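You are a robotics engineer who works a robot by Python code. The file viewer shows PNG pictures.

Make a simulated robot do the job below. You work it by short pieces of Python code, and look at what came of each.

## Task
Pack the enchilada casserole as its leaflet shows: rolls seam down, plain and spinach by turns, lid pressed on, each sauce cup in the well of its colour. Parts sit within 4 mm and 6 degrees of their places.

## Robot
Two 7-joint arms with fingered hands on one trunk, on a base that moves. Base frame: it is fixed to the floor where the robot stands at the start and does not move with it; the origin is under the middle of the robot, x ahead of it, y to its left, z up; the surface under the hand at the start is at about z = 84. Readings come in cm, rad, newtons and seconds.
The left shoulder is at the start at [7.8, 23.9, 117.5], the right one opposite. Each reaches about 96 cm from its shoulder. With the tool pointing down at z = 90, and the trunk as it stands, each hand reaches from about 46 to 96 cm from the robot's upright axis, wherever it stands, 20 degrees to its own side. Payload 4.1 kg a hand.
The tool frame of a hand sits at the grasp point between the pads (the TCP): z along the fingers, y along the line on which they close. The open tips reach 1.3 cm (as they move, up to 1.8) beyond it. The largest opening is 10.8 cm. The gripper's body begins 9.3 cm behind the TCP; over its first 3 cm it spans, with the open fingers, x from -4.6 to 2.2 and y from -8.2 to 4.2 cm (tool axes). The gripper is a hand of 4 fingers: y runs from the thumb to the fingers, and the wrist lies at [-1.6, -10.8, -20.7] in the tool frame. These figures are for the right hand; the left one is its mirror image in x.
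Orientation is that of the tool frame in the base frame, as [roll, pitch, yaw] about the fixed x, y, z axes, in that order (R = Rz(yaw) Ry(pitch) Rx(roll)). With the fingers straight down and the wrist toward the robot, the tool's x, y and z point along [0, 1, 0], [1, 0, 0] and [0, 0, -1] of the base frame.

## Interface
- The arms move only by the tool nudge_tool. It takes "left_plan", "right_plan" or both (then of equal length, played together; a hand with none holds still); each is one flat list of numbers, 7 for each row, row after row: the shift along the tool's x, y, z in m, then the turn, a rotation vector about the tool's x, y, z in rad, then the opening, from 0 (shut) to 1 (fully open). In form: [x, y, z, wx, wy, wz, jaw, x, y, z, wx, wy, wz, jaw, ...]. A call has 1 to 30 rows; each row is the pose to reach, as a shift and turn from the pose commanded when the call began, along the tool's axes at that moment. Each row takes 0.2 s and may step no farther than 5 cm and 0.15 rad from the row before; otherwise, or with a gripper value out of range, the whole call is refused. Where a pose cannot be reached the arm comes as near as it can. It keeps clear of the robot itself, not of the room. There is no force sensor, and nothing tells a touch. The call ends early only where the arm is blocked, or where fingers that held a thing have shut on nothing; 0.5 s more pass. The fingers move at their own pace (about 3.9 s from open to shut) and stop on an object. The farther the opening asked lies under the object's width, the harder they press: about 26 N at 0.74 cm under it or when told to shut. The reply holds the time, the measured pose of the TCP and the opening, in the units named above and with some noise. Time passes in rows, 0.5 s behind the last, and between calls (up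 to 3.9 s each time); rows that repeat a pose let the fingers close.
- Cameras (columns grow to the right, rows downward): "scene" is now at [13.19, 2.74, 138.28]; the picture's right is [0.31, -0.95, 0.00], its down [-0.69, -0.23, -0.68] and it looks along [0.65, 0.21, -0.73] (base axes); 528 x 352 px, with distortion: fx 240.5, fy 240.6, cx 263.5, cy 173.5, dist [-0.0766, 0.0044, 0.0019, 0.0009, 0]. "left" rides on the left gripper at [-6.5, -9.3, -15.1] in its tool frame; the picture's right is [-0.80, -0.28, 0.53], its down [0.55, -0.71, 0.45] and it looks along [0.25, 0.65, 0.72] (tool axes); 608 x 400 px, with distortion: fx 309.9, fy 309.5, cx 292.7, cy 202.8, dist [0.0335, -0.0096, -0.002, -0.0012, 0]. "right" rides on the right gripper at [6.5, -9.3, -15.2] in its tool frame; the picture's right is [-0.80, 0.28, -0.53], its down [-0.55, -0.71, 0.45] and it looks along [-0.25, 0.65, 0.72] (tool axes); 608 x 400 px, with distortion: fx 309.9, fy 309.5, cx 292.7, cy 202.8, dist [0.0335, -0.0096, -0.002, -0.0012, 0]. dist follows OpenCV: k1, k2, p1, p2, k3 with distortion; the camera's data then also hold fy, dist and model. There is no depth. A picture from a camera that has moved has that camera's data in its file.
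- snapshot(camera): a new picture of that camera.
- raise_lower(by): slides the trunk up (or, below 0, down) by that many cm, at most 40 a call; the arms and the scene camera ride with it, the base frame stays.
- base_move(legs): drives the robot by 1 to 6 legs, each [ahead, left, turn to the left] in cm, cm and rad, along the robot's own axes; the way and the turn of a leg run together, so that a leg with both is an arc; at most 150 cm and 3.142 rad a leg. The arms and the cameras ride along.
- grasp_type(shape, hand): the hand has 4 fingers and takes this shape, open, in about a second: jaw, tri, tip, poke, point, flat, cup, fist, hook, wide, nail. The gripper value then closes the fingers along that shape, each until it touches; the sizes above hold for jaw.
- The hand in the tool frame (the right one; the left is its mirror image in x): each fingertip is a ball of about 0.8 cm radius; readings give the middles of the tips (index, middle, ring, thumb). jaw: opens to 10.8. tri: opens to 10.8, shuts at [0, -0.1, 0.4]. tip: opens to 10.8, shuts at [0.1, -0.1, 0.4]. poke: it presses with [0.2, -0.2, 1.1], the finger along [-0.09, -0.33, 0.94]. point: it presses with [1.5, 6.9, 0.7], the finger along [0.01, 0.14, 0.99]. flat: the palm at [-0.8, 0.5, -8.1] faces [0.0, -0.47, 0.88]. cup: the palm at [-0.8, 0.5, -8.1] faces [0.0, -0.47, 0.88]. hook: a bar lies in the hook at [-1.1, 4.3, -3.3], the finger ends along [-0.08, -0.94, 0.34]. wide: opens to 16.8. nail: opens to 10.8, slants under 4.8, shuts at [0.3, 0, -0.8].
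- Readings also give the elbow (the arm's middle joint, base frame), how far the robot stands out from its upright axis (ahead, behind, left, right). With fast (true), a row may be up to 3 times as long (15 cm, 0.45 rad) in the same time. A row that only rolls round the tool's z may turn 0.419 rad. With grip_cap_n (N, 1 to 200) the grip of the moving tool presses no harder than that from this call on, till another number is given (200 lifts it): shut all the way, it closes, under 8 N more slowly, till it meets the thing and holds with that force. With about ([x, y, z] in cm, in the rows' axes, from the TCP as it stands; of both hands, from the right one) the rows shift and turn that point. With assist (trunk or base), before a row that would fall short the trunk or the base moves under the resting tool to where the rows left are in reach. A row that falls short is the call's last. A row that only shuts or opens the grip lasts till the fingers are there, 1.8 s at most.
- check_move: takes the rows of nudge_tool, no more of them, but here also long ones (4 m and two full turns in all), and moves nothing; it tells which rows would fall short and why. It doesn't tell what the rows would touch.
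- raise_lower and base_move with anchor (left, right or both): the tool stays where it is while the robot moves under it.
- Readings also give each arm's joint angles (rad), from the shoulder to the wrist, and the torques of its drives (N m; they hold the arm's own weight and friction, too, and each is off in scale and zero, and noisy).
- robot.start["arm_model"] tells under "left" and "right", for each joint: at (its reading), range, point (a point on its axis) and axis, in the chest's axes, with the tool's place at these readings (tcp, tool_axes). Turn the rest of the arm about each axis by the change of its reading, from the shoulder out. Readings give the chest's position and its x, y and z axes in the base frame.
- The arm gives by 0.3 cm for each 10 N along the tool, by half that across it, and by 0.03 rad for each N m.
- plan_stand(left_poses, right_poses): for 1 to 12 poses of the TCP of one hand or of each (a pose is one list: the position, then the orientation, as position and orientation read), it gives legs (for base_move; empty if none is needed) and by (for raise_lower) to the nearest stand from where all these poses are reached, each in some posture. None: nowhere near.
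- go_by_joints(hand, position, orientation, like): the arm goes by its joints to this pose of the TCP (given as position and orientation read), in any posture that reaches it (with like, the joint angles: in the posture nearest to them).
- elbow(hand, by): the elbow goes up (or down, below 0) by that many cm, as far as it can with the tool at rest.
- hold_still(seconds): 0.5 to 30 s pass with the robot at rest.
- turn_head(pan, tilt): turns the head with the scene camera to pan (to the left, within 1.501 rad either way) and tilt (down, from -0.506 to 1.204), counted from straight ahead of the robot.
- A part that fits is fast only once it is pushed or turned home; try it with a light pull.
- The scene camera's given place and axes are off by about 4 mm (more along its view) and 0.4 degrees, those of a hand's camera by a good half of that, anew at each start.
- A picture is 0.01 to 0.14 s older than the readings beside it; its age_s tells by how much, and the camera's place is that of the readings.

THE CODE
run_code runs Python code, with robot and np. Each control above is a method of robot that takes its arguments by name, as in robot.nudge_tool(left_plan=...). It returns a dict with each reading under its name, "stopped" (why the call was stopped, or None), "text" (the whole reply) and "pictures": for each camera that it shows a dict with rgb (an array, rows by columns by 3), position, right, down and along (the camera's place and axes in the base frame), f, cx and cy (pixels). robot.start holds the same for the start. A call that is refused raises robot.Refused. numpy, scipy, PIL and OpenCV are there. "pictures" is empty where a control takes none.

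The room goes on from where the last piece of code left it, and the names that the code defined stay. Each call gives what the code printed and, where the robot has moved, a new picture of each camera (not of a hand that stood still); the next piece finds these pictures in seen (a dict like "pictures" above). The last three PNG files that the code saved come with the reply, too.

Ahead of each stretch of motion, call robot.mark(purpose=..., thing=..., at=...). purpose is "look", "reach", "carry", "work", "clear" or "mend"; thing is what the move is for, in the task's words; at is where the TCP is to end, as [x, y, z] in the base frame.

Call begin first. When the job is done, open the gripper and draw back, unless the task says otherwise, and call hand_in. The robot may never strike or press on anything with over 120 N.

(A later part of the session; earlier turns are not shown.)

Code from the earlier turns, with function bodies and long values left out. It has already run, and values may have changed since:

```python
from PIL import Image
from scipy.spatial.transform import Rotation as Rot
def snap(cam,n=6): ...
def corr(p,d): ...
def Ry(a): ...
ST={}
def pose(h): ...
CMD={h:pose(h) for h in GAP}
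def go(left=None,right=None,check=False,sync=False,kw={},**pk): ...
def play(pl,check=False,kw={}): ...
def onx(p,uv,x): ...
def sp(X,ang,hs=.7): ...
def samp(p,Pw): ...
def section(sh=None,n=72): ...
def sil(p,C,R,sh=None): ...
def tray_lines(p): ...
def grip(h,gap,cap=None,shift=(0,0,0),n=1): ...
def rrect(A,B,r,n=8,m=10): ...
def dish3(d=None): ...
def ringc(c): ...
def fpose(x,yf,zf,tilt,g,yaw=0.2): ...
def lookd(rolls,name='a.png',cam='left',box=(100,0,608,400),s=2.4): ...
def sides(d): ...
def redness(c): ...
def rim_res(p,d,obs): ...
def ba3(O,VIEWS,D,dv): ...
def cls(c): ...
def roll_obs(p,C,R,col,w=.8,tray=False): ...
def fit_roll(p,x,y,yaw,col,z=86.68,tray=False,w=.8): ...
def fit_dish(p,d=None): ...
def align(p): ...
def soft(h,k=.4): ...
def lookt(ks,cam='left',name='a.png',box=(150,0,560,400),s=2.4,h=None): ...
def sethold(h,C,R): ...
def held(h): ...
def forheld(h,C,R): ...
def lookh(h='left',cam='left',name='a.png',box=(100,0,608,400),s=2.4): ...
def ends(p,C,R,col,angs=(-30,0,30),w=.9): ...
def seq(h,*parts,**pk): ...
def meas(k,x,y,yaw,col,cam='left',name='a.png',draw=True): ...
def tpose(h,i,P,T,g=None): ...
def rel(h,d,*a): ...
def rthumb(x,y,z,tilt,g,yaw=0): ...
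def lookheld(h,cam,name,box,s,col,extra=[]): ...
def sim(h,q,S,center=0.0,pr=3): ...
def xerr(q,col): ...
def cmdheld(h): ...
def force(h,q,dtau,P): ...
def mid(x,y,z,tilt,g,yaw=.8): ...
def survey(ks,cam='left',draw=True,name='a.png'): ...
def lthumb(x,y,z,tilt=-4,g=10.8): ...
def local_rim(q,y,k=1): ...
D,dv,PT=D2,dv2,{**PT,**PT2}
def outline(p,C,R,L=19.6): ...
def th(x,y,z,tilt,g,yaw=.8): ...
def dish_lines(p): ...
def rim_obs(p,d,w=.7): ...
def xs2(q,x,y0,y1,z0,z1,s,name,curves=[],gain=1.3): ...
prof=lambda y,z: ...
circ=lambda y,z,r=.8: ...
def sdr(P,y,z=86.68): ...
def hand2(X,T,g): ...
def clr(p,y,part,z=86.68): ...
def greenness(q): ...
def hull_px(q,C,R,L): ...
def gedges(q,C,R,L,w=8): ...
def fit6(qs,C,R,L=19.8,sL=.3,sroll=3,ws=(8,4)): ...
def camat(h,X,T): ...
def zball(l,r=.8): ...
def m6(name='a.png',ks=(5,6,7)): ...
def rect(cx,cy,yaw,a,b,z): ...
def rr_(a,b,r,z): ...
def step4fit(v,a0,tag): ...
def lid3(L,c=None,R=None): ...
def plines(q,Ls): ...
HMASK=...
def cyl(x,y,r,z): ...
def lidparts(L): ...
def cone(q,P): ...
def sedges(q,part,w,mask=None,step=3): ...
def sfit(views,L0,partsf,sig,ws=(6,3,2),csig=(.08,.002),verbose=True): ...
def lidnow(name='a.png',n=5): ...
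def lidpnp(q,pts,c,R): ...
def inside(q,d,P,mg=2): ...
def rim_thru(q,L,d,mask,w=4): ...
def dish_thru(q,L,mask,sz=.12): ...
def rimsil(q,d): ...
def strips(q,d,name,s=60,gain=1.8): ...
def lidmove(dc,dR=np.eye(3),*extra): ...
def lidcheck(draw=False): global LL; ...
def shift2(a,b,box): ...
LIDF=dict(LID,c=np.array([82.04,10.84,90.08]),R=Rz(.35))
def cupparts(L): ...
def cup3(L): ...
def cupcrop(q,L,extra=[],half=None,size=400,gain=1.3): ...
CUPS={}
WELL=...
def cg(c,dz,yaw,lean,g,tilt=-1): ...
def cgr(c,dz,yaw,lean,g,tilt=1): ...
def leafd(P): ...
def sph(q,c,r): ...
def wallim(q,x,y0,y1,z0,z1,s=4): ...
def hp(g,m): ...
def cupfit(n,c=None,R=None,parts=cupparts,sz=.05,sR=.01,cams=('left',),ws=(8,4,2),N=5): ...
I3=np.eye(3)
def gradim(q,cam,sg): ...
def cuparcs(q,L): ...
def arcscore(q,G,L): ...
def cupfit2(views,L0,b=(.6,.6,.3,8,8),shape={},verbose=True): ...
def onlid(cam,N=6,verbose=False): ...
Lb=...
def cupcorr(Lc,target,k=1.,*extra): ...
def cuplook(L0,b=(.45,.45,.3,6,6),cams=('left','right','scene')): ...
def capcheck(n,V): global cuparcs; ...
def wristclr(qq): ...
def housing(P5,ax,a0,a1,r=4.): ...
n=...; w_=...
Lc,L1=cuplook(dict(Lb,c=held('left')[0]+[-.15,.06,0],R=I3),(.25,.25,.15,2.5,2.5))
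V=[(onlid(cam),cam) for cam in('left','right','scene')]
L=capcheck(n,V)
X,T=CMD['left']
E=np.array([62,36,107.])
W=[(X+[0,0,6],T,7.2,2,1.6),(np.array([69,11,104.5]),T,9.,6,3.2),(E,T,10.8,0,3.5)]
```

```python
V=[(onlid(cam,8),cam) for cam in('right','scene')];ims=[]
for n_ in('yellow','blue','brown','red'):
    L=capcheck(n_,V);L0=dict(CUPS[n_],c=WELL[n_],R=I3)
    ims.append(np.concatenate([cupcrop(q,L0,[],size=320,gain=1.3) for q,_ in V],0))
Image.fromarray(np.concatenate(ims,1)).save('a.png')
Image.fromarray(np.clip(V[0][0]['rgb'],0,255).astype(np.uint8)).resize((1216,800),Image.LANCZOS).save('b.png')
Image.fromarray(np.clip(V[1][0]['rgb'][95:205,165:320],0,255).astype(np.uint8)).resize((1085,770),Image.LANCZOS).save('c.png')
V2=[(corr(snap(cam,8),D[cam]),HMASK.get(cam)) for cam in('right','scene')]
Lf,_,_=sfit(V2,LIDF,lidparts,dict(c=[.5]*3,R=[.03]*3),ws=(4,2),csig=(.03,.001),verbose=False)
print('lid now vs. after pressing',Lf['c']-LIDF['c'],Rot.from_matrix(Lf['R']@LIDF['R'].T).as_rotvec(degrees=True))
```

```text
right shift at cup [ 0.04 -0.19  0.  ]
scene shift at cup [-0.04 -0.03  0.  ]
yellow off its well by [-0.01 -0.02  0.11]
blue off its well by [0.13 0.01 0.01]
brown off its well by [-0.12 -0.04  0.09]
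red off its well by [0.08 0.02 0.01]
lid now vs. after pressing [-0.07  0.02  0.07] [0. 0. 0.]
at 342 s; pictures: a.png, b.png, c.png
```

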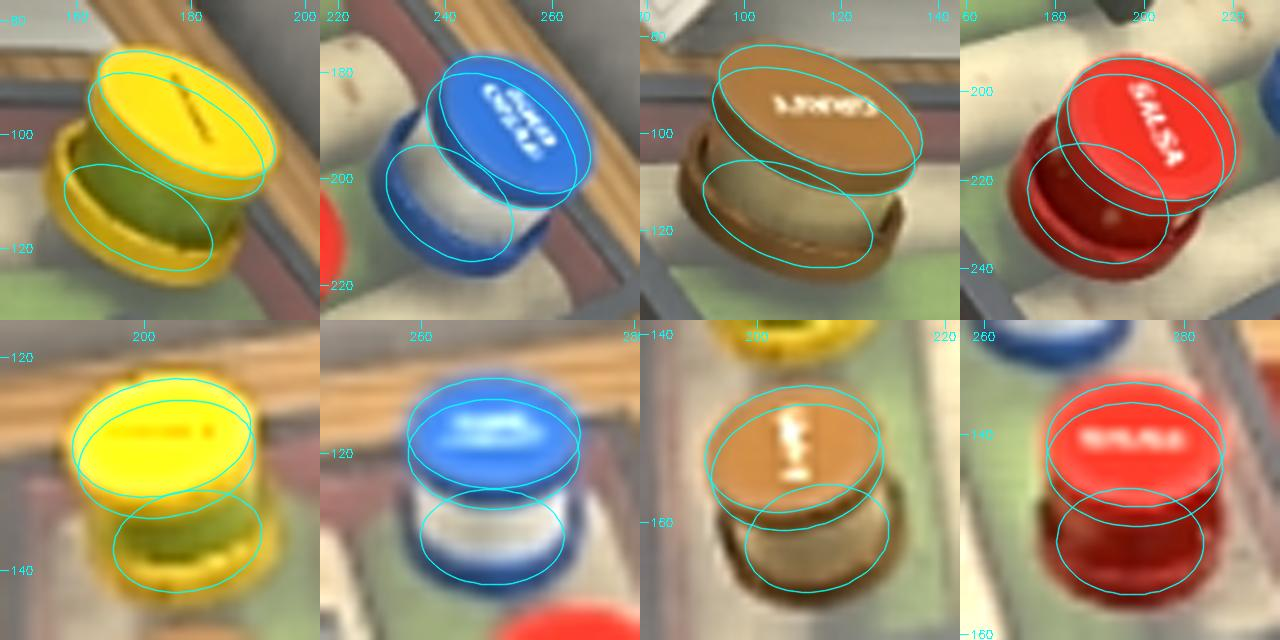

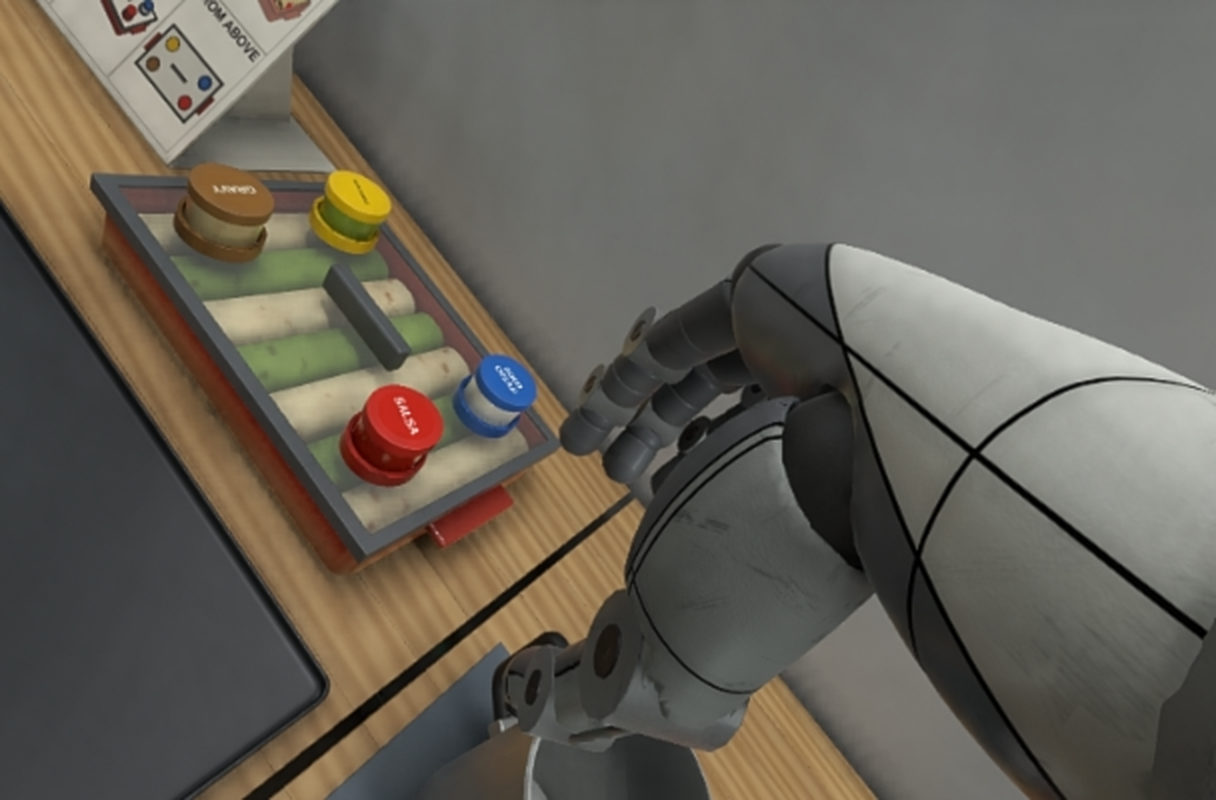

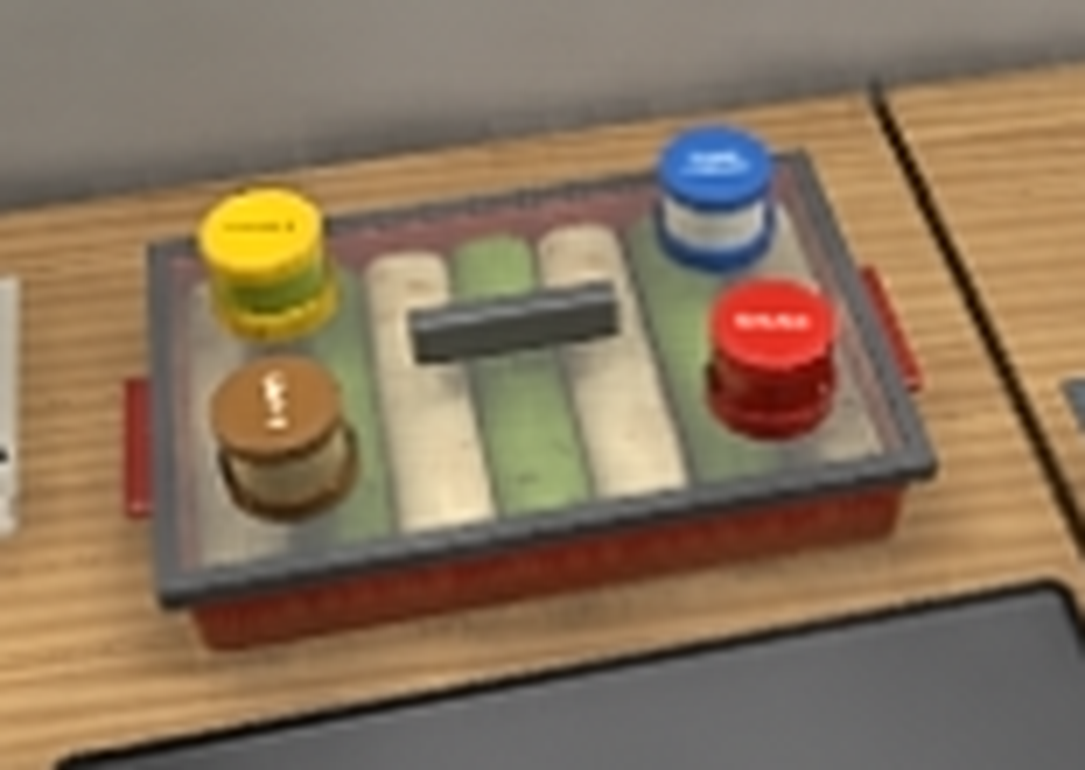

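Request:
hand_in()

```text
Handed in.
```

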